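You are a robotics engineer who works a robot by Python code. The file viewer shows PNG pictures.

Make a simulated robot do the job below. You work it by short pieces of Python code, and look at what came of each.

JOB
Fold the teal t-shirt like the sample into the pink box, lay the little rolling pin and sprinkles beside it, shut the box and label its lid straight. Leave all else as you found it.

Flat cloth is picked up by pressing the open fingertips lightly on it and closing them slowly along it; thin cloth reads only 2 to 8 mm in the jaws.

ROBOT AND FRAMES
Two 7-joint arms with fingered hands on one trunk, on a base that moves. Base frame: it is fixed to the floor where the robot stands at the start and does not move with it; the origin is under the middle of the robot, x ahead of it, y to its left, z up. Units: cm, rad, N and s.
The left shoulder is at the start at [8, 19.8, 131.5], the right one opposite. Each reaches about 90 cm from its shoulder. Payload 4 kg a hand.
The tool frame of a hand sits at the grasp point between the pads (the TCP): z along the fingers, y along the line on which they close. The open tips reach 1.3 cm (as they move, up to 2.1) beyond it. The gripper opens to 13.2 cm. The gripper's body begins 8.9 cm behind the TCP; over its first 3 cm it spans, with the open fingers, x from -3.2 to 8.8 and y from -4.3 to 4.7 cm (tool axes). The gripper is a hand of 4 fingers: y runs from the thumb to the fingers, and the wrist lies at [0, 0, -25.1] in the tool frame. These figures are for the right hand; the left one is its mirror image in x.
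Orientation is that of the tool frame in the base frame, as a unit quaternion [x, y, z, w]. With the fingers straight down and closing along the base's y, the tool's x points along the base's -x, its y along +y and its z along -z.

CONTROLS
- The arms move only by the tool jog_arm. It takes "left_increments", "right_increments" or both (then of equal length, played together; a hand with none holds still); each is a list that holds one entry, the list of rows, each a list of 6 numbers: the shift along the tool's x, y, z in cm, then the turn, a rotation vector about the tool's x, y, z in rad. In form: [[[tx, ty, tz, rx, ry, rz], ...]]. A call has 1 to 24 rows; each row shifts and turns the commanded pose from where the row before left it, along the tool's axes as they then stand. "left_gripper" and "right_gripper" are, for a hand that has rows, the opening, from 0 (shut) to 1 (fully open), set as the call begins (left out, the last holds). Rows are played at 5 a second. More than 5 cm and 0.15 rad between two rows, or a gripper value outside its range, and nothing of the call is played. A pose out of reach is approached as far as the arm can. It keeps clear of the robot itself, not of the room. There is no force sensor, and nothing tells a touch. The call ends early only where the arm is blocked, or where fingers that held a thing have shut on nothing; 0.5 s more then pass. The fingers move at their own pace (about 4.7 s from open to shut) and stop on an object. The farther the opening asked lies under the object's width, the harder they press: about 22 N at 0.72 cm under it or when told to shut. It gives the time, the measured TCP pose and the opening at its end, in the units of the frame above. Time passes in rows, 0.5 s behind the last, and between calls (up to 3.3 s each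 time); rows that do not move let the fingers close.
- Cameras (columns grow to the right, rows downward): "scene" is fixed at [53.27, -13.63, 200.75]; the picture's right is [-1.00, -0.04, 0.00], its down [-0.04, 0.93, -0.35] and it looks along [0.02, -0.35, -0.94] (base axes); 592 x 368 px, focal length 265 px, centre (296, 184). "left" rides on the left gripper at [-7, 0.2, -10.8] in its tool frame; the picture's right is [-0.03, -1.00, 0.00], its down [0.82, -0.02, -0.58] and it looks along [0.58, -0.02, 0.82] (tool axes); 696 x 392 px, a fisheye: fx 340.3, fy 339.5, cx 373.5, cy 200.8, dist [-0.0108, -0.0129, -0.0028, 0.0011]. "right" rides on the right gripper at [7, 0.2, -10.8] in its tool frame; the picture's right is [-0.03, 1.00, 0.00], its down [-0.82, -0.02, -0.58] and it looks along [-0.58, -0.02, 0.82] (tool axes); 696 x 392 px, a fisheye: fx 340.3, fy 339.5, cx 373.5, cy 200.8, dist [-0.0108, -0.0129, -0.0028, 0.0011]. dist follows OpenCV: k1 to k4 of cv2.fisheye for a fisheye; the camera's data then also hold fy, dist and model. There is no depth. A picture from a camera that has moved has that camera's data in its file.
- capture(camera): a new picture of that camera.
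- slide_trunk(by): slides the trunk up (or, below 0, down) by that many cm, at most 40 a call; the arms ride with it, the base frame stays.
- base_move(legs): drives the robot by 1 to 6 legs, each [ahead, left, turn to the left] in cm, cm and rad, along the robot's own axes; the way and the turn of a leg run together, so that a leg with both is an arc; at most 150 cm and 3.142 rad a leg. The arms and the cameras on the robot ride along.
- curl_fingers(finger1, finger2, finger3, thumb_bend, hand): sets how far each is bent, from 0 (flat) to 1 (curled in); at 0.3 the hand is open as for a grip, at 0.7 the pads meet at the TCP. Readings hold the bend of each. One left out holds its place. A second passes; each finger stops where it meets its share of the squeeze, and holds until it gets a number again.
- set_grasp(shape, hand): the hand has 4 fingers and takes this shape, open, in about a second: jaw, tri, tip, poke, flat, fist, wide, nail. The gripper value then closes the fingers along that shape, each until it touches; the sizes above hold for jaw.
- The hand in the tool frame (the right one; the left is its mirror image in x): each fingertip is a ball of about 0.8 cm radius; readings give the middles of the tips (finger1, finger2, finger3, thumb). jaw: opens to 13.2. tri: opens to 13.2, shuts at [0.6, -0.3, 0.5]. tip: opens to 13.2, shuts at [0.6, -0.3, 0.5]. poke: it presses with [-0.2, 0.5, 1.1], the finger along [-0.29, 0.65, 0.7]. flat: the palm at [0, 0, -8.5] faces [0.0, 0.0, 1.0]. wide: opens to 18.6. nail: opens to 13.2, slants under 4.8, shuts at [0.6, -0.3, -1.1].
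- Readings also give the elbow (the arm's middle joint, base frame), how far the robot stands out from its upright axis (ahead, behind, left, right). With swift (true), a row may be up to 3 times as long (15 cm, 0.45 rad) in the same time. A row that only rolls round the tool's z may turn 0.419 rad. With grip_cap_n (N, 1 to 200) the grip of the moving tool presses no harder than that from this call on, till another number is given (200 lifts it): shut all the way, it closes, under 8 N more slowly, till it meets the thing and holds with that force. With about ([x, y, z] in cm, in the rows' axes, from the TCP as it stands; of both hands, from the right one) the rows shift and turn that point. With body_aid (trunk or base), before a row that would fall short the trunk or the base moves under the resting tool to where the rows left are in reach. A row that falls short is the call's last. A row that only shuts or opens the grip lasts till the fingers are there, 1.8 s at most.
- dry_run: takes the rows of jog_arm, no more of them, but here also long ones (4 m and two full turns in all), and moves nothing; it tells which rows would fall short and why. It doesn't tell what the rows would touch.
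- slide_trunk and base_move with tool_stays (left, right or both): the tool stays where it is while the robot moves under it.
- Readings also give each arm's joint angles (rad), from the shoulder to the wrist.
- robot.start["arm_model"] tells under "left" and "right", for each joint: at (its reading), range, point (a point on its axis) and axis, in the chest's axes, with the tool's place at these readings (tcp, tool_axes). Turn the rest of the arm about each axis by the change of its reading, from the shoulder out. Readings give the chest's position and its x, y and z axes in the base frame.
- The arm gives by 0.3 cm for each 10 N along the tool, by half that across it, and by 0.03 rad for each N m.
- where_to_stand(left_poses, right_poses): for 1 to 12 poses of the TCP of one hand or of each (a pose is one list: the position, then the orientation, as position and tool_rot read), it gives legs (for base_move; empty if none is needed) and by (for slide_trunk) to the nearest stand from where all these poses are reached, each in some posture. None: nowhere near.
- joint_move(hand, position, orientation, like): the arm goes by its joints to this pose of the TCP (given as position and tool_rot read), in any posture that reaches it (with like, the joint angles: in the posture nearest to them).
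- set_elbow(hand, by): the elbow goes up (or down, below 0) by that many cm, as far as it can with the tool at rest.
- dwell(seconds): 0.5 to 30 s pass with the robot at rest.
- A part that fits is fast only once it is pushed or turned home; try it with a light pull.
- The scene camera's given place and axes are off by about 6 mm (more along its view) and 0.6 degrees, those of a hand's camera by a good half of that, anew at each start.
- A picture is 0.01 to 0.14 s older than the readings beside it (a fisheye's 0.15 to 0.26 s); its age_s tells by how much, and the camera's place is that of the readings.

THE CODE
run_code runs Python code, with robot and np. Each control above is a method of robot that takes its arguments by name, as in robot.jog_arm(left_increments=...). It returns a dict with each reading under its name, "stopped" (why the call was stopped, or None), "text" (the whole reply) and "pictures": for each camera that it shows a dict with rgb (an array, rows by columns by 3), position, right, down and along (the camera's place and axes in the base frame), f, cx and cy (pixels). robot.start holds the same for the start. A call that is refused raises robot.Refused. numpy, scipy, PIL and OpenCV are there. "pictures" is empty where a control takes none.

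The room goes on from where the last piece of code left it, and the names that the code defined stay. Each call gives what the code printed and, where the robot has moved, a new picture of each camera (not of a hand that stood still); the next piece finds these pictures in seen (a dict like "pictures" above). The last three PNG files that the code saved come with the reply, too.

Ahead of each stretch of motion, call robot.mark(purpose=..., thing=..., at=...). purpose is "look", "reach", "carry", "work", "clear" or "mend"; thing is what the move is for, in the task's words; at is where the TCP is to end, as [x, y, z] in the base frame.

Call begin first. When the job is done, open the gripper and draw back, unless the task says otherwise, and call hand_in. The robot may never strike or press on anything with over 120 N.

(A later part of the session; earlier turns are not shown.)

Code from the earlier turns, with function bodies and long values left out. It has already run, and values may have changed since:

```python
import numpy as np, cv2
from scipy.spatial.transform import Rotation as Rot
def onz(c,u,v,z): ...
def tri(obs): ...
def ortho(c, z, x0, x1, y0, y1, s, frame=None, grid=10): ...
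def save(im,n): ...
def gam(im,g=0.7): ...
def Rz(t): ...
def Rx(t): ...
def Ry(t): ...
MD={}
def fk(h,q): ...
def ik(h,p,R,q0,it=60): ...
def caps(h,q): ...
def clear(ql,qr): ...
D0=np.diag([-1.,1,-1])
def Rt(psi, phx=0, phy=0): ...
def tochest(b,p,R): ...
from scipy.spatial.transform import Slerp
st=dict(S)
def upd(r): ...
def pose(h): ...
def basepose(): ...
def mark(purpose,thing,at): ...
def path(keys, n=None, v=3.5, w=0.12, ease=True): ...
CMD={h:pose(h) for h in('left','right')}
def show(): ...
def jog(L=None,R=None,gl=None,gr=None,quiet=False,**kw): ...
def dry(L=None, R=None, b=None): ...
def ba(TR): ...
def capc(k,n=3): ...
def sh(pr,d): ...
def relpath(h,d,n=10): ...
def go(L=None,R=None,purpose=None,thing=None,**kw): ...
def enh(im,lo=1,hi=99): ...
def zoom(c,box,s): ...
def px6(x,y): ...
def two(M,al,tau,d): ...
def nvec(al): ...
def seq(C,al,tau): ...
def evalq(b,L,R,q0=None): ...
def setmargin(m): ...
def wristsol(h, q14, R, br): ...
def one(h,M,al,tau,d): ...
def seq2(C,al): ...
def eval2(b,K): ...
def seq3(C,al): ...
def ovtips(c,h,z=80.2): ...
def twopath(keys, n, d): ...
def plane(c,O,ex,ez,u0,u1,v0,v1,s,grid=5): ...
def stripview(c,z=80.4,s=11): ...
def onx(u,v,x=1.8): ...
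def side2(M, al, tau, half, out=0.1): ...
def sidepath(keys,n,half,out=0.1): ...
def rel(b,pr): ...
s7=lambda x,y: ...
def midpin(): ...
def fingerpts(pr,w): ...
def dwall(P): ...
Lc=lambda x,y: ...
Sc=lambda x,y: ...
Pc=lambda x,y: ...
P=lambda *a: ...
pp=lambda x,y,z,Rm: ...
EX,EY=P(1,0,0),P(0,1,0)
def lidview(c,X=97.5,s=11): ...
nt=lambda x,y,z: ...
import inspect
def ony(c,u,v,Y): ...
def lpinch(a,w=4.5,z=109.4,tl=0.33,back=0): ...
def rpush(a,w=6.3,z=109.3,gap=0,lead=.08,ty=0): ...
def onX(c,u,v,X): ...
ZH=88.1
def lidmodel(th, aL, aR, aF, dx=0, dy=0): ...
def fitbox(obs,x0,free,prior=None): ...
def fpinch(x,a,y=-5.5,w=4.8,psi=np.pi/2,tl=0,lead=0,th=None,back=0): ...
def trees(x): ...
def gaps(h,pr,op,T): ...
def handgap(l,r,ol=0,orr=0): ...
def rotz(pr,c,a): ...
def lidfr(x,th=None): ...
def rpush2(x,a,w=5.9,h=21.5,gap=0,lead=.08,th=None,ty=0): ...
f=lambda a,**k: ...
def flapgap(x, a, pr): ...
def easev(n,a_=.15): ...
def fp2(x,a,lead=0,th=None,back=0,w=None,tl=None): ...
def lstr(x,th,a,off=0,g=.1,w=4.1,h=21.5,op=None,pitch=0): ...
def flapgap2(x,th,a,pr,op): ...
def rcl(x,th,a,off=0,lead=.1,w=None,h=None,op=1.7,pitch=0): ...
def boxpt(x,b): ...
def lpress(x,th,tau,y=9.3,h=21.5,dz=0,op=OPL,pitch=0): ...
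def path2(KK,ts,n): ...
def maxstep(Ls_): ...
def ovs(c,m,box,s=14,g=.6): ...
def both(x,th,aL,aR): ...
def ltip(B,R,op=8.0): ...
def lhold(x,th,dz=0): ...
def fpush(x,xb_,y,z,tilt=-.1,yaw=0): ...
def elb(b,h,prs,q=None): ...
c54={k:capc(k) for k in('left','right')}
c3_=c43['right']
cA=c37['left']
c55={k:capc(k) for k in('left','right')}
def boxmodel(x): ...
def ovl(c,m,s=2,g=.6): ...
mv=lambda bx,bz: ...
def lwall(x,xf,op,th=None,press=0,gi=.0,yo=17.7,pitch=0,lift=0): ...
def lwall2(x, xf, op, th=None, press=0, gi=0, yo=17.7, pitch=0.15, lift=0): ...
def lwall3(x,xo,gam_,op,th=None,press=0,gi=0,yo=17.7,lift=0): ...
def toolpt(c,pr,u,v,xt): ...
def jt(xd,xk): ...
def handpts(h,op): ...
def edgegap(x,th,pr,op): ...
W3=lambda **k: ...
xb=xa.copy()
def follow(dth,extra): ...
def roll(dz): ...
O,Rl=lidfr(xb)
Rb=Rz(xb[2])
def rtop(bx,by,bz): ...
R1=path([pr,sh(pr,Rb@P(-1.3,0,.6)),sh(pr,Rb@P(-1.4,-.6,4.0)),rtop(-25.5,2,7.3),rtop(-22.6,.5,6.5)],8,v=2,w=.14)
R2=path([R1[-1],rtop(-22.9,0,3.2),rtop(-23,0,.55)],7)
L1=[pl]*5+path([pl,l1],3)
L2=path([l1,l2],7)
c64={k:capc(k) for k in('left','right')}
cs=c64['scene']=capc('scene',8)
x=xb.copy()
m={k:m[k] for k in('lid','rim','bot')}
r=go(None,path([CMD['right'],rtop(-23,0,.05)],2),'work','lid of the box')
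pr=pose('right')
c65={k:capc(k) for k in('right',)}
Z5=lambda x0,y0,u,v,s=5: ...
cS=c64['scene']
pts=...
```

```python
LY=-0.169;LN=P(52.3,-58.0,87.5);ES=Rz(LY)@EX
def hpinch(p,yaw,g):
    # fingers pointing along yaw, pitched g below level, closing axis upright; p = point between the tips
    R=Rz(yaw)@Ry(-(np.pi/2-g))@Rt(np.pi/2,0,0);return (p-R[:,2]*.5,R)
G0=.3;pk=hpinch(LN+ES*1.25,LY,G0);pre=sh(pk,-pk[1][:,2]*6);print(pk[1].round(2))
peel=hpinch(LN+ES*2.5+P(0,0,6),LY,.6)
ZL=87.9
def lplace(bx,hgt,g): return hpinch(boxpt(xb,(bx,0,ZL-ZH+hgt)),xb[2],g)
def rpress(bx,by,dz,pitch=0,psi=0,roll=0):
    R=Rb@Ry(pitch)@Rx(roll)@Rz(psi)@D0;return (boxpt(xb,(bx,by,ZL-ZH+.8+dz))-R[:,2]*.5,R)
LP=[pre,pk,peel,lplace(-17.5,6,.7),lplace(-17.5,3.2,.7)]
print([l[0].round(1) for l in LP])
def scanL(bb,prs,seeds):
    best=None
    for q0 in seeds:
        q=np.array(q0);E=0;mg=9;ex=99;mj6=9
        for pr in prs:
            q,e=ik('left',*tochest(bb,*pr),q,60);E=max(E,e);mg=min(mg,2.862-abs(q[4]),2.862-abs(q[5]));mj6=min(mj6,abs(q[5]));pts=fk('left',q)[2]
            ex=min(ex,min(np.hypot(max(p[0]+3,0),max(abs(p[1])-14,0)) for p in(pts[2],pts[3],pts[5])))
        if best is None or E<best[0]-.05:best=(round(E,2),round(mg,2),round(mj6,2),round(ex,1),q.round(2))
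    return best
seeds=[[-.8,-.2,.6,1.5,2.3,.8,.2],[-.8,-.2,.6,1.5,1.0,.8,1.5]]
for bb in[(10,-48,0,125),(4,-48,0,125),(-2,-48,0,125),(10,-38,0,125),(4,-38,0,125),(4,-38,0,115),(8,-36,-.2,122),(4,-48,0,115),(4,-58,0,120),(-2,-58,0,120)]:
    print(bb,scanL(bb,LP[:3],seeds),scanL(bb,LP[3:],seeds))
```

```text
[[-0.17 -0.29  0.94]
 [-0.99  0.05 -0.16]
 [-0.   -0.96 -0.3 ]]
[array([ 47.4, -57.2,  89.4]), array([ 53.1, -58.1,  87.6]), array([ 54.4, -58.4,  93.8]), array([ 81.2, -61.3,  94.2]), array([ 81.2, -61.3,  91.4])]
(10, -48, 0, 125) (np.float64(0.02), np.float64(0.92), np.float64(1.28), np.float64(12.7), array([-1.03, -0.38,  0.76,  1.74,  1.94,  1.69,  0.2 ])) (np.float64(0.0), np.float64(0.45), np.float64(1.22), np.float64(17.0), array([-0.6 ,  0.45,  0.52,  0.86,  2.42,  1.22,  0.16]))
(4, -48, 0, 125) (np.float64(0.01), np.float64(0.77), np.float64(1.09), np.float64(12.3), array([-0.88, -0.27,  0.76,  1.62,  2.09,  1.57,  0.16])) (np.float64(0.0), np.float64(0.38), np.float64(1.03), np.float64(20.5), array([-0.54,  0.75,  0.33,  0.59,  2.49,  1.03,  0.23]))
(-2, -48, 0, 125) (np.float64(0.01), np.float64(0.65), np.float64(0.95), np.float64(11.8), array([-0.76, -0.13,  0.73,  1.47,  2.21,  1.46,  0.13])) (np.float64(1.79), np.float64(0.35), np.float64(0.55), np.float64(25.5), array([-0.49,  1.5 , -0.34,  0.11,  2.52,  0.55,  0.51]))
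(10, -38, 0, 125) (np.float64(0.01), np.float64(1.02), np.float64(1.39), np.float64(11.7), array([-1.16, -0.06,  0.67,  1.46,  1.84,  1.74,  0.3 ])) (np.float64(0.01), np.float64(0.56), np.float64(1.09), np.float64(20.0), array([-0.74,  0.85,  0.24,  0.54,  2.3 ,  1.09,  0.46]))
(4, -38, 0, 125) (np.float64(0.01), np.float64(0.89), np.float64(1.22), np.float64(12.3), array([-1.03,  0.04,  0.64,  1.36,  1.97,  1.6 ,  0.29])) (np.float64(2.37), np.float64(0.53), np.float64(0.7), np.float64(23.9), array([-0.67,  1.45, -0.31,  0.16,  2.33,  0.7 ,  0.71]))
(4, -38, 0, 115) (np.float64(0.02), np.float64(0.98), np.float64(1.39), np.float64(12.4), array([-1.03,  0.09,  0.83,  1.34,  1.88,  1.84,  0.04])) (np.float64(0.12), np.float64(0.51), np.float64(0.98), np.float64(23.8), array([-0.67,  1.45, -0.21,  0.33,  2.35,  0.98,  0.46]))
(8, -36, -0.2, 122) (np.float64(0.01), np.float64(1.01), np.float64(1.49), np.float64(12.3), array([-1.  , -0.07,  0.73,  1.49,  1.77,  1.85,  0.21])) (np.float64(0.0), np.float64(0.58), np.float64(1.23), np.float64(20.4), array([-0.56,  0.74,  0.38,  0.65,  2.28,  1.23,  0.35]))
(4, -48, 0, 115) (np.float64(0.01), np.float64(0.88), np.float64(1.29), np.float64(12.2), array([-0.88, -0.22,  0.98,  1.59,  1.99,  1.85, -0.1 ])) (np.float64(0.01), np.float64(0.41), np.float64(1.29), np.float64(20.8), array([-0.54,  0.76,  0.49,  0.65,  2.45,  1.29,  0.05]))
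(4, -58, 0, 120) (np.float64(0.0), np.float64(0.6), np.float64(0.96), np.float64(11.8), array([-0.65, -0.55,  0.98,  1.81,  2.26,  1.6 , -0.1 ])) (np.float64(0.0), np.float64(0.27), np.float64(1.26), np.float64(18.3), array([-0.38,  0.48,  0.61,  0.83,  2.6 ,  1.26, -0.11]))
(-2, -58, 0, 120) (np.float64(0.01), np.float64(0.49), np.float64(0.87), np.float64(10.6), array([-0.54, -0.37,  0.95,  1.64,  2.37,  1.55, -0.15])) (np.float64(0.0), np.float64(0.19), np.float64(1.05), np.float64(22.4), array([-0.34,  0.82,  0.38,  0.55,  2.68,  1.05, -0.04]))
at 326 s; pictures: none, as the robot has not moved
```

```python
qL0=np.array([-0.6,0.2,0.6,1.1,2.4,1.2,0.16]);qR0=np.array([0,.4,.5,.9,2.3,2.3,0.])
def both_eval(bb,l,r_):
    ql,e1=ik('left',*tochest(bb,*l),qL0,80);qr,e2=ik('right',*tochest(bb,*r_),qR0,80)
    return round(e1,2),round(e2,2),round(clear(ql,qr),1),handgap(l,r_,0,1.4),ql[3:].round(2),qr[3:].round(2)
for bb in[(24,-48.4,0,134),(24,-54,0,134),(20,-52,0,128),(26,-50,.1,136)]:
  for roll in(0,.25,.45):
    l=lplace(-17.8,3.2,.7);r_=rpress(-9.5,0,0,psi=np.pi/2,roll=roll)
    print(bb,roll,r_[1][:,2].round(2),*both_eval(bb,l,r_));rr=dry([sh(l,(0,0,4)),l],[sh(r_,(0,0,3)),r_],b=np.array(bb)) if roll<.3 and bb[1]>-53 and 0 else None
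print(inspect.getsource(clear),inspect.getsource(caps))
```

```text
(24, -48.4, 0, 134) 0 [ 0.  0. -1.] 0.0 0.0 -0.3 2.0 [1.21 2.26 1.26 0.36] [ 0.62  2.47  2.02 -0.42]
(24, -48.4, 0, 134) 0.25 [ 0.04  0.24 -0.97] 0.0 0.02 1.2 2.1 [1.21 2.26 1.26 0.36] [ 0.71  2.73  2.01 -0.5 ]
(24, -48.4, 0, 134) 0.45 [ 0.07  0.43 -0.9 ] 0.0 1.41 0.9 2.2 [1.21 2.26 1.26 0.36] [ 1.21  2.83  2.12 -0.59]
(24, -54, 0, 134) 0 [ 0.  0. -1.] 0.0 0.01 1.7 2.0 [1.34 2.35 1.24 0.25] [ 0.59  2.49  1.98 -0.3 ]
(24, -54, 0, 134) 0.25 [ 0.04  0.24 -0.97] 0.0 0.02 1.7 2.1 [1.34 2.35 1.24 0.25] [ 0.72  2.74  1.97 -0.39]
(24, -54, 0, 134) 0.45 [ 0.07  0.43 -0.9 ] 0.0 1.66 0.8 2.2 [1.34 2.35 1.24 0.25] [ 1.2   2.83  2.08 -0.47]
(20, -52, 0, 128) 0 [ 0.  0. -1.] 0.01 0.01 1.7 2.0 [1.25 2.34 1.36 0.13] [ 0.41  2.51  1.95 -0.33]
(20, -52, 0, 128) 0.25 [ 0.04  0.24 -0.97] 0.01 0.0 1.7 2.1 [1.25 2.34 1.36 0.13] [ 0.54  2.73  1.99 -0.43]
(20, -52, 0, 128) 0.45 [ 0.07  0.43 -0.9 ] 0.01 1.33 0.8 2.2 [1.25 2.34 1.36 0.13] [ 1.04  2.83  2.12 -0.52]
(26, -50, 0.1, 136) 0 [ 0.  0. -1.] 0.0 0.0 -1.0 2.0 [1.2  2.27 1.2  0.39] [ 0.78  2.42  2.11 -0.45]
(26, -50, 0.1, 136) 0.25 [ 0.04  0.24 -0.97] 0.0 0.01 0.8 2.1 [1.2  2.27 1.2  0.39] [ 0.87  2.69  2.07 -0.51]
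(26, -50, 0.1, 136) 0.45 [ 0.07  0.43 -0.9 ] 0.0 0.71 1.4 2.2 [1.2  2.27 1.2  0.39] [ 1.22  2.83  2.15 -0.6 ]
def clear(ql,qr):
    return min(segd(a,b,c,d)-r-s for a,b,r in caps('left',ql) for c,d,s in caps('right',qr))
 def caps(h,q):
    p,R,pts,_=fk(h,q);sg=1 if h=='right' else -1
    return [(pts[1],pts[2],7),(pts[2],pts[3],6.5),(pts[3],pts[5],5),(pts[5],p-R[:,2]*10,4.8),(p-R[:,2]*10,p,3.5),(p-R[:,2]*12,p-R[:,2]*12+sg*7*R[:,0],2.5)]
at 326 s; pictures: none, as the robot has not moved
```

```python
show()
```

```text
left [ 86.07 -42.52  97.85] err [-0.01 -0.12  0.06] [ 0.001 -0.003 -0.004] open 10.62 q [-0.2   0.44  0.32  1.22  2.45  2.27  1.7 ]
right [ 76.2  -60.42  89.08] err [0.07 0.07 0.43] [-0.001 -0.008  0.   ] open 1.63 q [-0.17  0.02  0.62  1.18  2.31  2.28  1.07]
t 325.7 base [ 2.4500e+01 -4.8420e+01  1.0000e-02  1.3831e+02] stopped None
at 326 s; pictures: none, as the robot has not moved
```

```python
cs=capc('scene',3)
im=ortho(cs,87.7,45,105,-85,-38,16,grid=10);save(gam(im) if False else im,'/tmp/a.png')
cl=capc('left',1);cr=capc('right',1)
save(np.vstack([cl['rgb'],cr['rgb']]),'/tmp/b.png')
save(cv2.resize(cs['rgb'],None,fx=2,fy=2,interpolation=cv2.INTER_CUBIC),'/tmp/c.png')
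print(xb,LN,LY,ES)
```

```text
[ 98.85524489 -64.0484702   -0.15545511   1.36416957   1.54
   1.54         1.68922726   0.        ] [ 52.3 -58.   87.5] -0.169 [ 0.98575346 -0.16819668  0.        ]
at 326 s; pictures: a.png, b.png, c.png
```

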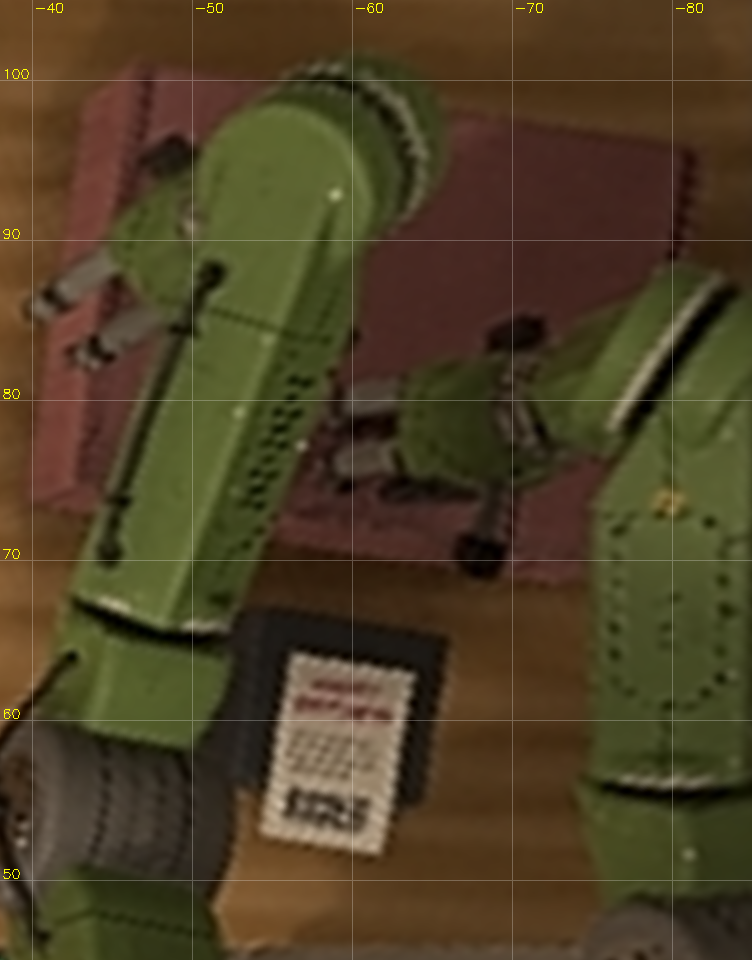

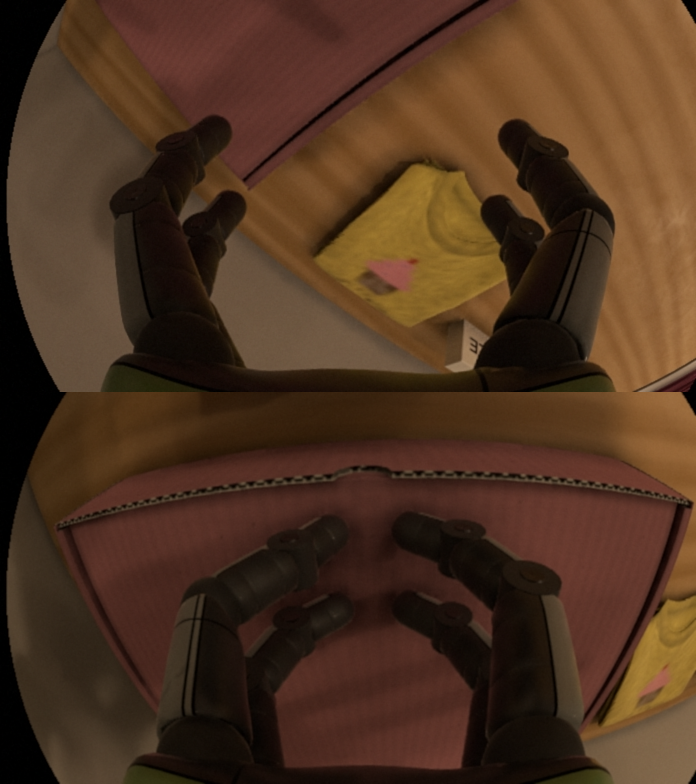

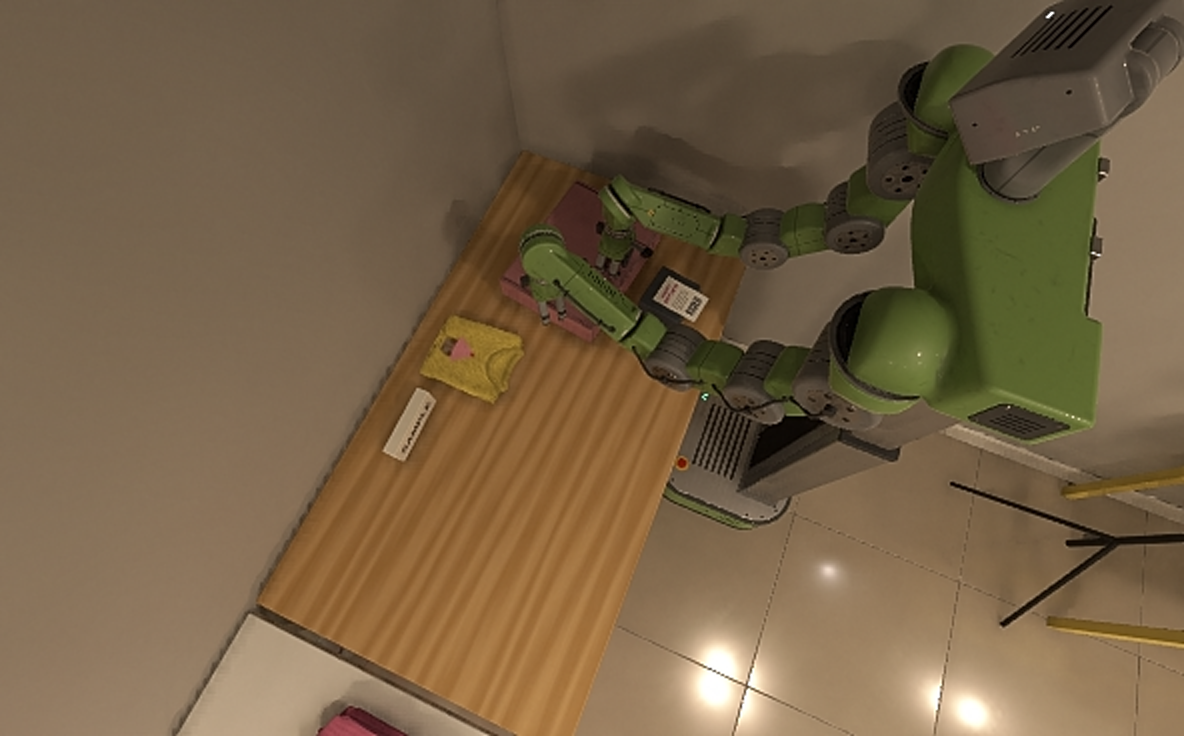

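```python
print(MD['left']['rng'].round(2).tolist(),MD['right']['rng'].round(2).tolist())
print({k:v for k,v in st.items() if 'stand' in k or 'elbow' in k or 'chest' in k})
print(qL0,qR0)
for h in('left','right'):
    q=np.array(st[h+'_joint angles']);print(h,fk(h,q)[2].round(1).tolist())
pk=hpinch(LN+ES*1.25,LY,.3);pre=(pk[0]-pk[1][:,2]*6,pk[1])
print(pk[0].round(1),pk[1].round(2))
qL=np.array(st['left_joint angles']);qR=np.array(st['right_joint angles'])
seedsL=[qL,qL0]+[np.array([0.3,0.6,0.3,1.9,a,b,c]) for a in(-1.5,0,1.5) for b in(-1.2,1.2) for c in(-1.5,1.5)]
for bb in[(10,-48,0,125),(10,-48,0,135),(14,-50,0,130),(16,-50,0,130),(16,-54,0,130),(18,-54,0,134),(20,-54,0,134)]:
    print(bb)
    sols=[]
    for s in seedsL:
        q,e=ik('left',*tochest(bb,*pre),s,100)
        if e<.1 and not any(np.abs(q-x).max()<.8 for x in sols): sols.append(q)
    for q in sols: print('   ',q.round(2),fk('left',q)[2][[3,5]].round(0).tolist())
```

```text
[[-1.87, 1.87], [-1.15, 2.16], [-0.45, 1.66], [0.03, 2.57], [-2.86, 2.86], [-2.86, 2.86], [-3.0, 3.0]] [[-1.87, 1.87], [-1.15, 2.16], [-0.45, 1.66], [0.03, 2.57], [-2.86, 2.86], [-2.86, 2.86], [-3.0, 3.0]]
{'left_elbow': [39.2, -49.0, 113.5], 'right_elbow': [20.7, -77.5, 110.2], 'stands out': [68.0, 28.0, 28.0, 28.0], 'chest position': [6.82, -53.96, 138.31], 'chest axes': [[0.9423, -0.3347, -0.0009], [0.3347, 0.9423, -0.0001], [0.0009, -0.0002, 1.0]]}
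[-0.6   0.2   0.6   1.1   2.4   1.2   0.16] [0.  0.4 0.5 0.9 2.3 2.3 0. ]
left [[7.8, 19.9, 10.0], [7.8, 19.9, 0.0], [14.9, 18.4, -15.2], [28.8, 15.6, -24.7], [39.0, 13.5, -24.1], [57.6, 9.7, -15.7], [58.6, 8.5, -22.5]]
right [[7.8, -19.6, 10.0], [7.8, -19.6, 0.0], [8.2, -19.6, -16.7], [21.0, -17.4, -28.0], [31.2, -15.6, -29.1], [51.0, -12.2, -23.9], [51.1, -12.2, -30.9]]
[ 53.1 -58.1  87.6] [[-0.17 -0.29  0.94]
 [-0.99  0.05 -0.16]
 [-0.   -0.96 -0.3 ]]
(10, -48, 0, 125)
    [-1.34 -0.51  0.49  1.82  1.53  1.51  0.78] [[7.0, 25.0, -32.0], [14.0, -5.0, -28.0]]
    [-1.34 -0.29  0.08  2.06 -0.7  -1.54 -1.52] [[7.0, 24.0, -33.0], [14.0, -5.0, -28.0]]
    [-1.34 -0.74  0.9   1.53 -0.78 -1.46 -1.4 ] [[7.0, 25.0, -28.0], [14.0, -5.0, -28.0]]
(10, -48, 0, 135)
    [-1.34 -0.38  0.27  1.62  1.48  1.38  1.12] [[7.0, 24.0, -33.0], [14.0, -5.0, -38.0]]
    [-1.34 -0.21 -0.08  1.82 -0.86 -1.4  -1.27] [[7.0, 24.0, -34.0], [14.0, -5.0, -38.0]]
    [-1.34 -0.62  0.77  1.27 -0.93 -1.35 -1.15] [[7.0, 24.0, -30.0], [14.0, -5.0, -38.0]]
    [-1.34 -0.85  1.32  0.76  1.38  1.3   1.45] [[7.0, 22.0, -24.0], [14.0, -5.0, -38.0]]
(14, -50, 0, 130)
    [-1.49 -0.55  0.4   1.78  1.41  1.61  0.95] [[7.0, 27.0, -31.0], [10.0, -3.0, -33.0]]
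    [-1.49 -0.35  0.03  2.   -0.75 -1.63 -1.26] [[7.0, 27.0, -33.0], [10.0, -3.0, -33.0]]
    [-1.49 -0.78  0.84  1.48 -0.8  -1.58 -1.15] [[7.0, 27.0, -28.0], [10.0, -3.0, -33.0]]
(16, -50, 0, 130)
    [-1.58 -0.56  0.42  1.77  1.36  1.72  0.94] [[8.0, 28.0, -31.0], [8.0, -3.0, -33.0]]
    [-1.58 -0.35  0.03  2.   -0.72 -1.74 -1.19] [[8.0, 28.0, -33.0], [8.0, -3.0, -33.0]]
    [-1.58 -0.86  0.97  1.38 -0.77 -1.67 -1.04] [[8.0, 27.0, -27.0], [8.0, -3.0, -33.0]]
(16, -54, 0, 130)
    [-1.58 -0.67  0.39  1.88  1.36  1.71  0.98] [[8.0, 31.0, -30.0], [8.0, 1.0, -33.0]]
    [-1.58 -0.49  0.06  2.07 -0.73 -1.73 -1.15] [[8.0, 32.0, -32.0], [8.0, 1.0, -33.0]]
(18, -54, 0, 134)
    [-1.68 -0.61  0.32  1.77  1.31  1.8   1.08] [[9.0, 31.0, -31.0], [6.0, 1.0, -37.0]]
    [-1.68 -0.43 -0.03  1.98 -0.7  -1.81 -0.97] [[9.0, 31.0, -32.0], [6.0, 1.0, -37.0]]
(20, -54, 0, 134)
    [-1.78 -0.61  0.35  1.75  1.25  1.93  1.04] [[10.0, 30.0, -31.0], [4.0, 1.0, -37.0]]
    [-1.79 -0.41 -0.05  1.98 -0.63 -1.95 -0.87] [[10.0, 30.0, -32.0], [4.0, 1.0, -37.0]]
at 326 s; pictures: none, as the robot has not moved
```

```python
def rel(b0,b1,pr):
    pc,Rc=tochest(b0,*pr);return (Rz(b1[2])@pc+[b1[0],b1[1],b1[3]],Rz(b1[2])@Rc)
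b0=basepose()
parkR=(P(78,-79,100),Rb@Rz(np.pi/2)@D0)
peel=hpinch(LN+ES*2.5+P(0,0,6),LY,.6)
print(Rot.from_matrix(pose('left')[1].T@pk[1]).as_rotvec(),Rot.from_matrix(pose('left')[1].T@pk[1]).magnitude())
for bb in[(10,-48.4,0,138.3),(13,-48.4,0,138.3),(16,-48.4,0,138.3),(19,-48.4,0,138.3),(13,-48.4,0,130),(6,-48.4,0,138.3)]:
    l0=rel(b0,bb,pose('left'));r0=rel(b0,bb,pose('right'))
    mid=(P(60,-50,100),Slerp([0,1],Rot.from_matrix([l0[1],pk[1]]))(.6).as_matrix())
    L=path([l0,mid,sh(pre,(0,0,3)),pre],16)+[pk,peel]
    R=path([r0,sh(r0,(0,0,6)),rel(b0,bb,parkR)],6);R=R+[R[-1]]*12
    print(bb);dry(L,R,b=bb)
```

```text
[0.6189683  1.28930426 2.21722489] 2.6384680122262476
(10, -48.4, 0, 138.3)
every row is in reach
(13, -48.4, 0, 138.3)
every row is in reach
(16, -48.4, 0, 138.3)
every row is in reach
(19, -48.4, 0, 138.3)
every row is in reach
(13, -48.4, 0, 130)
every row is in reach
(6, -48.4, 0, 138.3)
every row is in reach
at 326 s; pictures: scene
```

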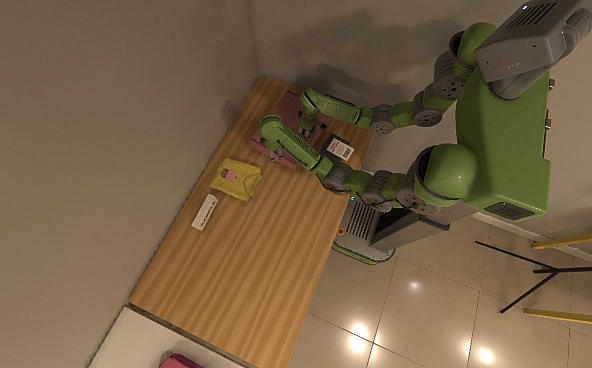

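```python
import itertools,time
t0=time.time()
qLs=np.array([-1.0,-.2,.4,1.4,1.6,1.2,.9])
res=[]
for bb in[(12,-48.4,0,138.3),(12,-48.4,0,128),(15,-48.4,0,138.3),(15,-48.4,0,128),(15,-52,0,128),(18,-48.4,0,130),(18,-52,0,130),(24,-52,0,134)]:
    ql,e0=ik('left',*tochest(bb,*pre),np.array([-1.34,-.38,.27,1.62,1.48,1.38,1.12]),100)
    l=lplace(-17.8,3.3,.45)
    for pr in path([pre,pk,peel,sh(l,(0,0,5)),l],8): ql,e1=ik('left',*tochest(bb,*pr),ql,60)
    out=[]
    for pitch,roll,psi in itertools.product((0,-.25,-.5),(0,.3,.6),(0,np.pi/2)):
        r_=rpress(-9.5,0,0,pitch,psi,roll)
        qr,e2=ik('right',*tochest(bb,*r_),qR,80)
        if e2<.1: out.append((round(clear(ql,qr),1),handgap(l,r_,0,1.4),pitch,roll,round(psi,1),qr[3:].round(2).tolist()))
    out.sort(reverse=True)
    print(bb,round(e0,2),round(e1,2),ql.round(2))
    for o in out[:4]: print('    ',o)
print(time.time()-t0)
print(rpress(-9.5,0,0,-.5,0,.3)[1][:,2])
```

```text
(12, -48.4, 0, 138.3) 0.0 0.01 [-0.65  0.44  0.09  0.89  2.04  0.64  0.92]
     (np.float64(-0.8), -0.1, -0.5, 0, 1.6, [0.43, 2.69, 1.05, 0.08])
     (np.float64(-3.0), -1.0, -0.5, 0, 0, [0.51, 2.69, 1.07, 1.64])
(12, -48.4, 0, 128) 0.02 0.0 [-0.65  0.31  0.31  1.14  2.26  0.92  0.47]
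     (np.float64(-0.8), -0.1, -0.5, 0, 1.6, [0.65, 2.58, 1.47, -0.13])
     (np.float64(-3.0), -1.0, -0.5, 0, 0, [0.78, 2.56, 1.51, 1.42])
(15, -48.4, 0, 138.3) 0.01 0.0 [-0.69  0.32  0.14  1.01  2.05  0.72  0.87]
     (np.float64(-0.8), -0.1, -0.5, 0, 1.6, [0.66, 2.64, 1.23, -0.0])
     (np.float64(-3.0), -1.0, -0.5, 0, 0, [0.77, 2.64, 1.26, 1.55])
(15, -48.4, 0, 128) 0.0 0.0 [-0.69  0.22  0.33  1.24  2.22  0.99  0.46]
     (np.float64(0.8), 1.0, -0.25, 0, 1.6, [0.46, 2.56, 1.69, -0.25])
     (np.float64(0.4), -0.3, -0.25, 0, 0, [0.59, 2.54, 1.74, 1.3])
     (np.float64(-1.4), -0.1, -0.5, 0, 1.6, [0.79, 2.53, 1.58, -0.18])
     (np.float64(-3.0), -1.0, -0.5, 0, 0, [0.94, 2.51, 1.63, 1.37])
(15, -52, 0, 128) 0.0 0.0 [-0.62  0.13  0.38  1.31  2.3   0.97  0.37]
     (np.float64(0.8), 1.0, -0.25, 0, 1.6, [0.43, 2.56, 1.67, -0.18])
     (np.float64(0.4), -0.3, -0.25, 0, 0, [0.56, 2.54, 1.71, 1.37])
     (np.float64(-0.8), -0.1, -0.5, 0, 1.6, [0.76, 2.51, 1.57, -0.11])
     (np.float64(-3.0), -1.0, -0.5, 0, 0, [0.91, 2.49, 1.62, 1.44])
(18, -48.4, 0, 130) 0.0 0.0 [-0.73  0.14  0.32  1.3   2.17  1.    0.52]
     (np.float64(0.9), 1.4, -0.25, 0.3, 1.6, [0.92, 2.83, 1.82, -0.45])
     (np.float64(0.9), -0.6, -0.25, 0.3, 0, [0.91, 2.83, 1.82, 1.12])
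     (np.float64(0.8), 1.0, -0.25, 0, 1.6, [0.61, 2.52, 1.78, -0.29])
     (np.float64(0.4), -0.3, -0.25, 0, 0, [0.75, 2.5, 1.83, 1.26])
(18, -52, 0, 130) 0.0 0.0 [-0.66  0.05  0.36  1.38  2.25  0.97  0.44]
     (np.float64(0.9), 1.4, -0.25, 0.3, 1.6, [0.86, 2.83, 1.79, -0.38])
     (np.float64(0.9), -0.6, -0.25, 0.3, 0, [0.87, 2.83, 1.79, 1.19])
     (np.float64(0.8), 1.0, -0.25, 0, 1.6, [0.58, 2.52, 1.77, -0.22])
     (np.float64(0.4), -0.3, -0.25, 0, 0, [0.72, 2.49, 1.82, 1.33])
(24, -52, 0, 134) 2.41 0.0 [-0.77 -0.08  0.33  1.46  2.11  0.97  0.62]
     (np.float64(1.8), 2.3, 0, 0.3, 1.6, [0.63, 2.81, 1.94, -0.43])
     (np.float64(1.8), 2.2, 0, 0.3, 0, [0.74, 2.79, 1.98, 1.13])
     (np.float64(1.7), 2.6, 0, 0, 0, [0.63, 2.48, 2.0, 1.22])
     (np.float64(1.7), 2.3, 0, 0, 1.6, [0.49, 2.51, 1.95, -0.32])
3.1168346405029297
[ 0.49824493  0.22104259 -0.83838664]
at 326 s; pictures: none, as the robot has not moved
```

```python
def simboth(L,R,bb=None,ql=None,qr=None,ol=3,orr=1.6,pr_=True):
    bb=basepose() if bb is None else bb
    ql=np.array(st['left_joint angles']) if ql is None else ql;qr=np.array(st['right_joint angles']) if qr is None else qr
    n=max(len(L),len(R));L=L+[L[-1]]*(n-len(L));R=R+[R[-1]]*(n-len(R))
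    for i,(l,r_) in enumerate(zip(L,R)):
        ql,e1=ik('left',*tochest(bb,*l),ql,60);qr,e2=ik('right',*tochest(bb,*r_),qr,60)
        a,ra=handpts('left',ol);w=l[0]+a@l[1].T
        if pr_: print(i,l[0].round(1),r_[0].round(1),round(e1,2),round(e2,2),'cl',round(clear(ql,qr),1),'zmin',round((w[:,2]-ra).min(),1),ql.round(2),qr[3:].round(2))
    return ql,qr
XB=12.0;dXB=basepose()[0]-XB
l0=CMD['left'];r0=CMD['right']
lend=sh(pre,(dXB,0,6.5))
Sl=Slerp([0,1],Rot.from_matrix([l0[1],pk[1]]))
L=path([l0,(P(76,-45,100),Sl(.45).as_matrix()),lend],24)
Sr=Slerp([0,1],Rot.from_matrix([r0[1],parkR[1]]))
parkR=(P(82,-74,101),parkR[1])
R=path([r0,sh(r0,(0,0,3)),(P(78,-65,98),Sr(.35).as_matrix()),parkR],18)
print(maxstep([l0]+L),maxstep([r0]+R))
simboth(L,R)
dry(L,R+[R[-1]]*6)
```

```text
(0.13763054378121786, np.float64(2.210591011707907)) (0.11622594673249012, np.float64(1.8774664107023393))
0 [ 86.  -42.4  97.8] [ 76.1 -60.5  89.2] 0.01 0.01 cl 8.3 zmin 96.1 [-0.21  0.46  0.31  1.2   2.45  2.26  1.7 ] [1.16 2.31 2.29 1.07]
1 [ 85.7 -42.4  98. ] [ 76.1 -60.5  90.7] 0.01 0.0 cl 8.2 zmin 96.2 [-0.22  0.44  0.33  1.21  2.42  2.27  1.66] [1.16 2.27 2.35 1.02]
2 [ 85.1 -42.4  98.3] [ 76.2 -60.5  92.4] 0.0 0.0 cl 7.9 zmin 96.4 [-0.24  0.4   0.36  1.24  2.37  2.29  1.61] [1.16 2.22 2.42 0.93]
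3 [ 84.3 -42.5  98.6] [ 76.4 -61.1  94.2] 0.0 0.0 cl 8.3 zmin 96.7 [-0.28  0.36  0.4   1.28  2.3   2.3   1.53] [1.13 2.18 2.48 0.76]
4 [ 83.3 -42.7  99. ] [ 76.8 -62.1  95.7] 0.0 0.0 cl 9.3 zmin 97.1 [-0.32  0.29  0.44  1.33  2.21  2.31  1.44] [1.08 2.14 2.52 0.59]
5 [ 82.2 -43.   99.3] [ 77.3 -63.3  96.9] 0.0 0.0 cl 9.1 zmin 97.4 [-0.37  0.22  0.48  1.38  2.14  2.3   1.35] [1.04 2.13 2.54 0.43]
6 [ 81.  -43.3  99.6] [ 77.8 -64.6  97.7] 0.0 0.0 cl 9.0 zmin 97.6 [-0.42  0.16  0.51  1.43  2.07  2.28  1.28] [0.99 2.12 2.55 0.28]
7 [ 79.8 -43.7  99.7] [ 78.2 -65.6  98.3] 0.0 0.0 cl 8.6 zmin 97.5 [-0.48  0.09  0.53  1.49  2.02  2.24  1.22] [0.95 2.13 2.54 0.14]
8 [ 78.6 -44.1  99.9] [ 78.7 -66.6  98.9] 0.0 0.0 cl 8.3 zmin 97.4 [-0.53  0.02  0.54  1.54  1.97  2.19  1.17] [0.9  2.13 2.53 0.01]
9 [ 77.4 -44.5 100. ] [ 79.1 -67.6  99.4] 0.0 0.0 cl 8.0 zmin 97.3 [-0.59 -0.05  0.55  1.6   1.93  2.13  1.13] [ 0.86  2.14  2.52 -0.12]
10 [ 76.1 -45.  100. ] [ 79.6 -68.6  99.8] 0.0 0.0 cl 7.9 zmin 97.1 [-0.65 -0.11  0.54  1.65  1.9   2.06  1.1 ] [ 0.82  2.15  2.51 -0.25]
11 [ 74.7 -45.5 100. ] [ 80.  -69.6 100.2] 0.0 0.0 cl 7.8 zmin 96.9 [-0.71 -0.17  0.54  1.7   1.87  1.99  1.08] [ 0.77  2.16  2.5  -0.37]
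12 [ 73.3 -46.2  99.8] [ 80.5 -70.6 100.5] 0.0 0.0 cl 6.7 zmin 96.6 [-0.78 -0.23  0.52  1.74  1.84  1.92  1.07] [ 0.73  2.17  2.48 -0.5 ]
13 [ 71.9 -47.1  99.7] [ 80.9 -71.7 100.8] 0.0 0.0 cl 6.2 zmin 96.3 [-0.85 -0.28  0.5   1.77  1.8   1.84  1.06] [ 0.69  2.19  2.46 -0.62]
14 [ 70.5 -48.1  99.4] [ 81.4 -72.7 100.9] 0.0 0.02 cl 6.5 zmin 95.9 [-0.93 -0.33  0.48  1.79  1.76  1.78  1.06] [ 0.65  2.21  2.44 -0.73]
15 [ 69.  -49.2  99.1] [ 81.7 -73.4 101. ] 0.0 0.01 cl 7.0 zmin 95.3 [-1.   -0.37  0.46  1.8   1.72  1.72  1.06] [ 0.63  2.22  2.42 -0.81]
16 [ 67.4 -50.4  98.7] [ 81.9 -73.9 101. ] 0.0 0.0 cl 7.7 zmin 94.8 [-1.08 -0.4   0.44  1.8   1.67  1.66  1.06] [ 0.61  2.23  2.41 -0.86]
17 [ 65.9 -51.7  98.2] [ 82. -74. 101.] 0.0 0.0 cl 8.4 zmin 94.1 [-1.16 -0.42  0.41  1.79  1.62  1.62  1.06] [ 0.6   2.23  2.4  -0.88]
18 [ 64.3 -53.1  97.6] [ 82. -74. 101.] 0.0 0.0 cl 9.4 zmin 93.5 [-1.23 -0.44  0.39  1.78  1.57  1.58  1.05] [ 0.6   2.23  2.4  -0.88]
19 [ 62.7 -54.5  97.1] [ 82. -74. 101.] 0.0 0.0 cl 10.2 zmin 92.9 [-1.3  -0.45  0.37  1.76  1.53  1.55  1.04] [ 0.6   2.23  2.4  -0.88]
20 [ 61.5 -55.7  96.6] [ 82. -74. 101.] 0.0 0.0 cl 10.9 zmin 92.5 [-1.35 -0.45  0.36  1.74  1.5   1.53  1.03] [ 0.6   2.23  2.4  -0.88]
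21 [ 60.6 -56.5  96.2] [ 82. -74. 101.] 0.0 0.0 cl 11.4 zmin 92.1 [-1.39 -0.45  0.35  1.72  1.48  1.51  1.02] [ 0.6   2.23  2.4  -0.88]
22 [ 60.1 -57.   96. ] [ 82. -74. 101.] 0.01 0.0 cl 11.8 zmin 91.8 [-1.41 -0.45  0.34  1.71  1.47  1.5   1.01] [ 0.6   2.23  2.4  -0.88]
23 [ 59.9 -57.2  95.9] [ 82. -74. 101.] 0.0 0.0 cl 11.9 zmin 91.8 [-1.42 -0.45  0.34  1.71  1.46  1.5   1.01] [ 0.6   2.23  2.4  -0.88]
every row is in reach
at 326 s; pictures: scene
```

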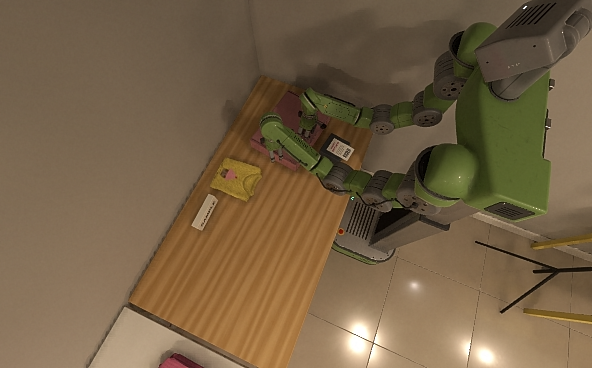

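```python
R=R+[R[-1]]*(len(L)-len(R))
mark('reach','label',lend[0])
r=jog(L,R,gl=3.2/13.2)
cs=capc('scene',3);cl=capc('left',2);cr=capc('right',2)
save(ortho(cs,87.9,45,105,-85,-38,14,grid=10),'/tmp/a.png')
save(np.vstack([gam(cl['rgb']),gam(cr['rgb'])]),'/tmp/b.png')
```

```text
left [ 59.97 -57.28  95.9 ] err [ 0.06 -0.12 -0.02] [-0.002  0.001  0.002] open 3.14 q [-1.43 -0.45  0.34  1.7   1.44  1.52  1.02]
right [ 82.01 -74.06 101.01] err [ 0.01 -0.06  0.01] [ 0.001  0.004 -0.007] open 1.54 q [ 0.13  0.13  1.14  0.61  2.23  2.4  -0.87]
t 330.8 base [ 2.4510e+01 -4.8420e+01  1.0000e-02  1.3863e+02] stopped None
at 331 s; pictures: scene, right, left, a.png, b.png
```

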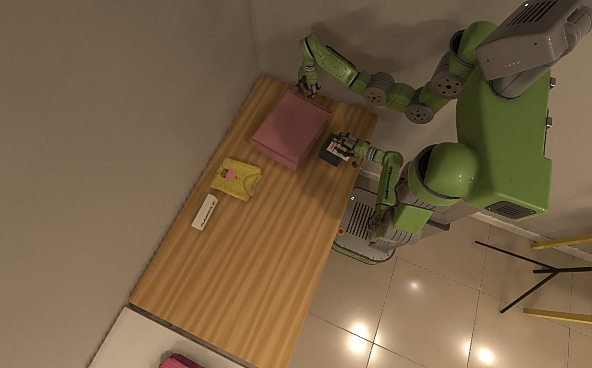

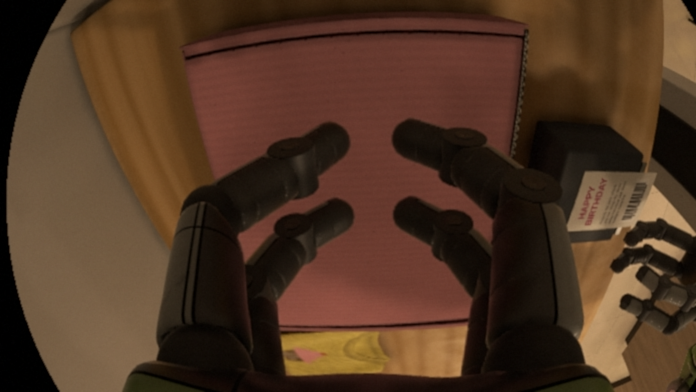

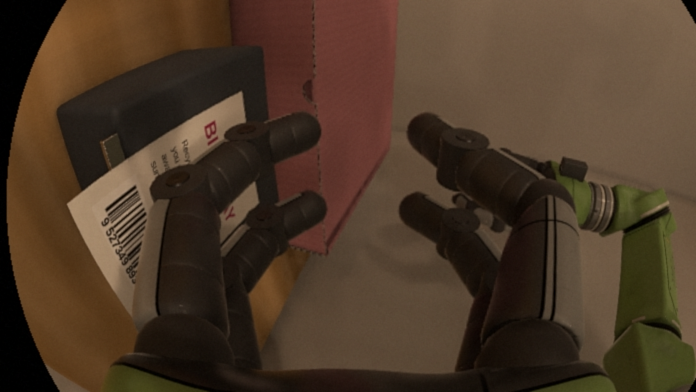

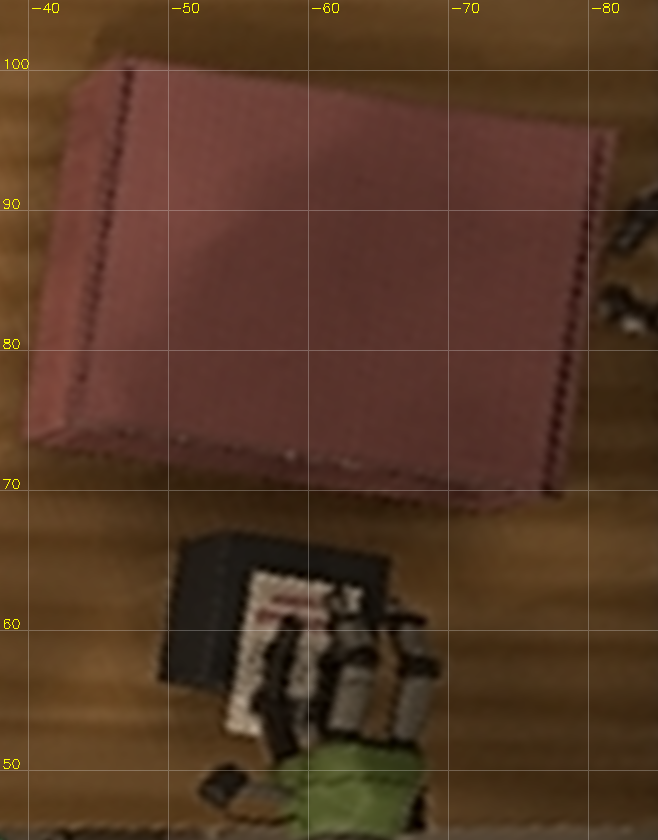

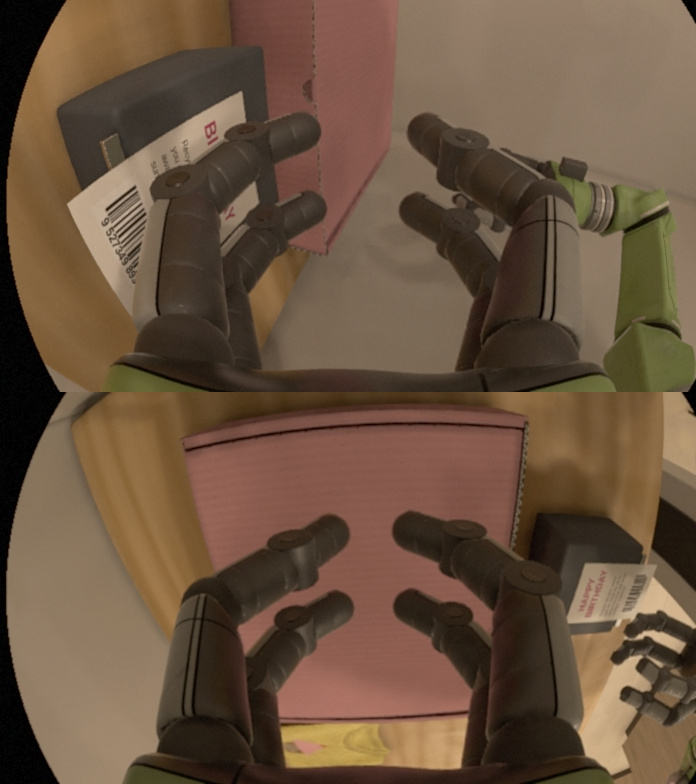

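```python
cs1,cl1,cr1=cs,cl,cr
a=ortho(cr,87.9,45,105,-88,-38,14,grid=5);b=ortho(cl,87.6,45,105,-88,-38,14,grid=5)
save(np.hstack([gam(a),gam(b)]),'/tmp/a.png')
save(np.hstack([zoom(cr,(540,140,690,270),5),zoom(cl,(50,80,270,330),2.6)]),'/tmp/b.png')
```

```text
at 331 s; pictures: a.png, b.png
```

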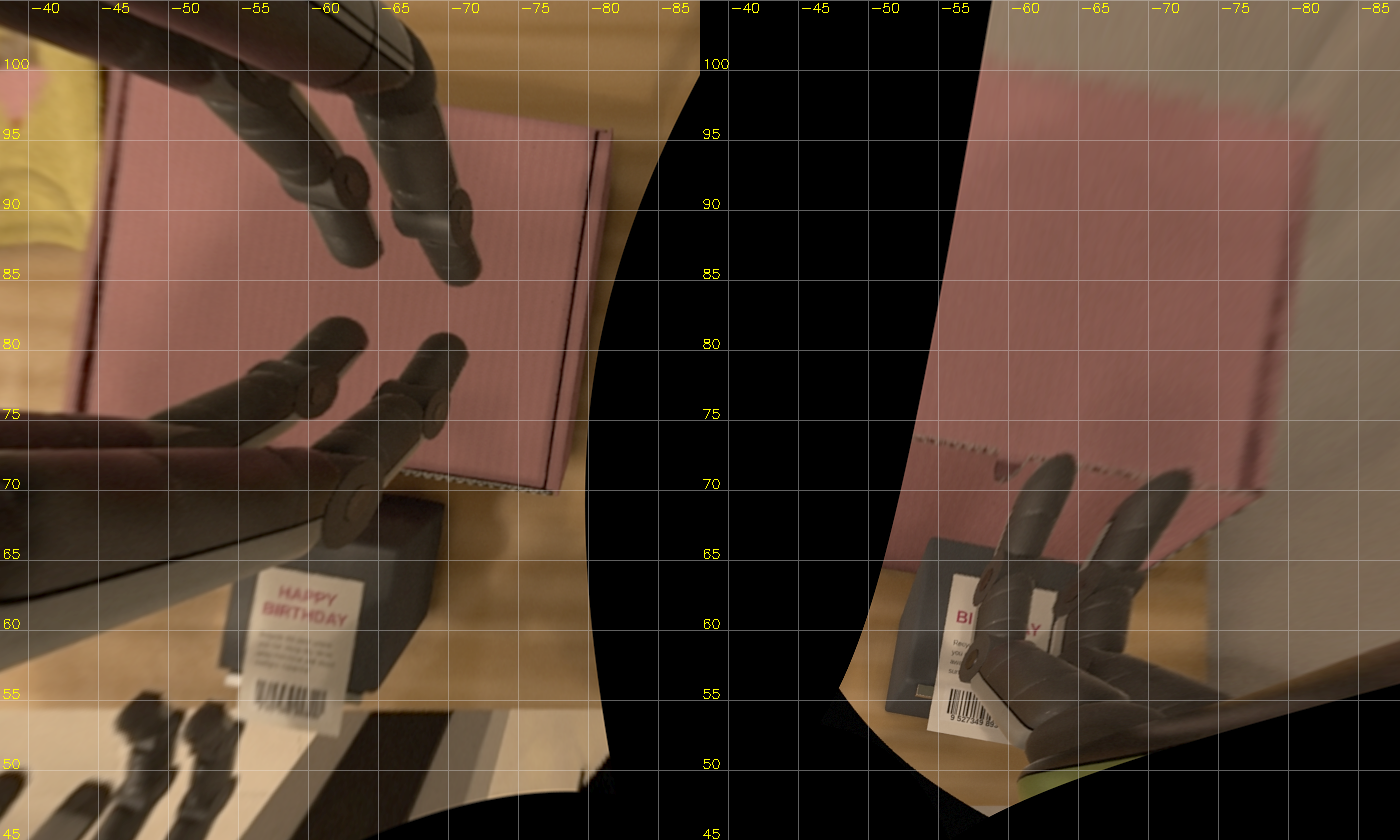

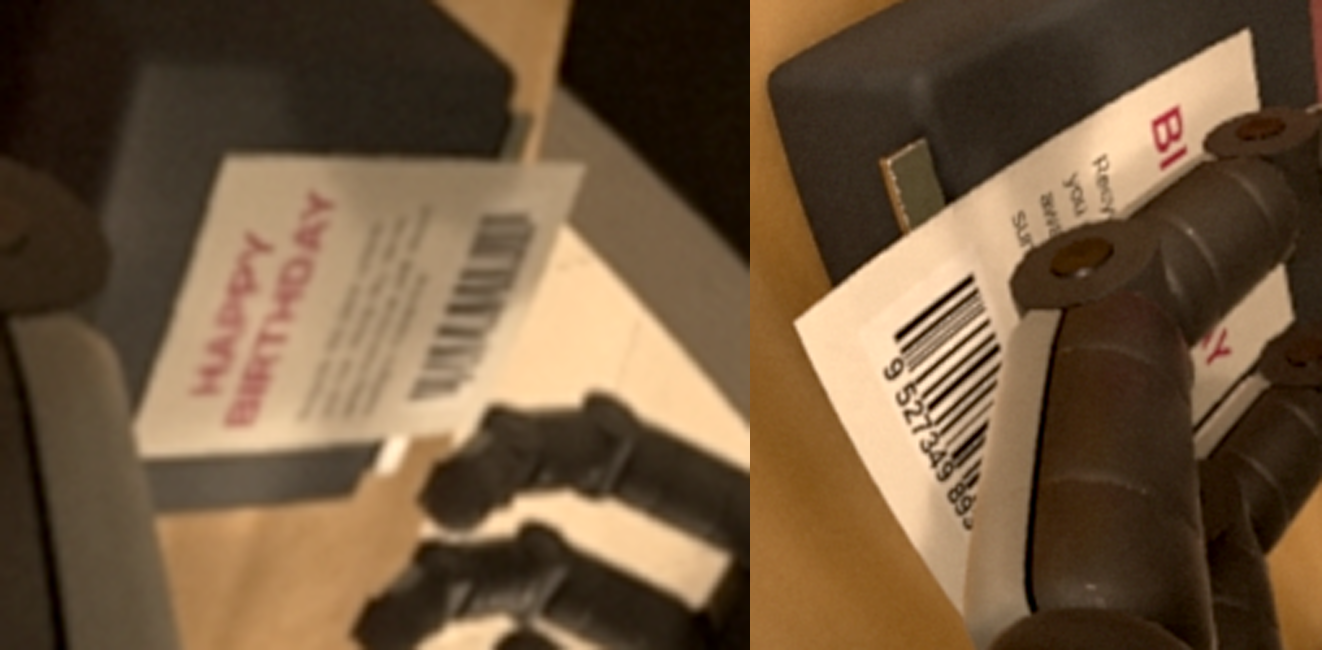

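```python
mark('reach','label',pre[0]+P(0,0,6.5))
r=upd(robot.base_move(legs=[[-dXB,0,0]]));print(r['stopped'])
bN=basepose();print(np.round(bN,2))
for h in('left','right'): CMD[h]=pose(h)
show()
cl=capc('left',2);cl2=cl
save(np.hstack([gam(ortho(cl,87.6,45,75,-72,-46,24,grid=5)),gam(cv2.resize(cl['rgb'],(1278,720)))]),'/tmp/a.png')
```

```text
None
[ 1.2110e+01 -4.8150e+01  1.0000e-02  1.3863e+02]
left [ 47.23 -57.34  95.95] err [0. 0. 0.] [0. 0. 0.] open 3.14 q [-1.43 -0.45  0.34  1.7   1.44  1.51  1.02]
right [ 69.3  -73.98 101.01] err [0. 0. 0.] [0. 0. 0.] open 1.54 q [ 0.13  0.13  1.14  0.61  2.24  2.4  -0.87]
t 332.7 base [ 1.2110e+01 -4.8150e+01  1.0000e-02  1.3863e+02] stopped None
at 333 s; pictures: scene, right, left, a.png
```

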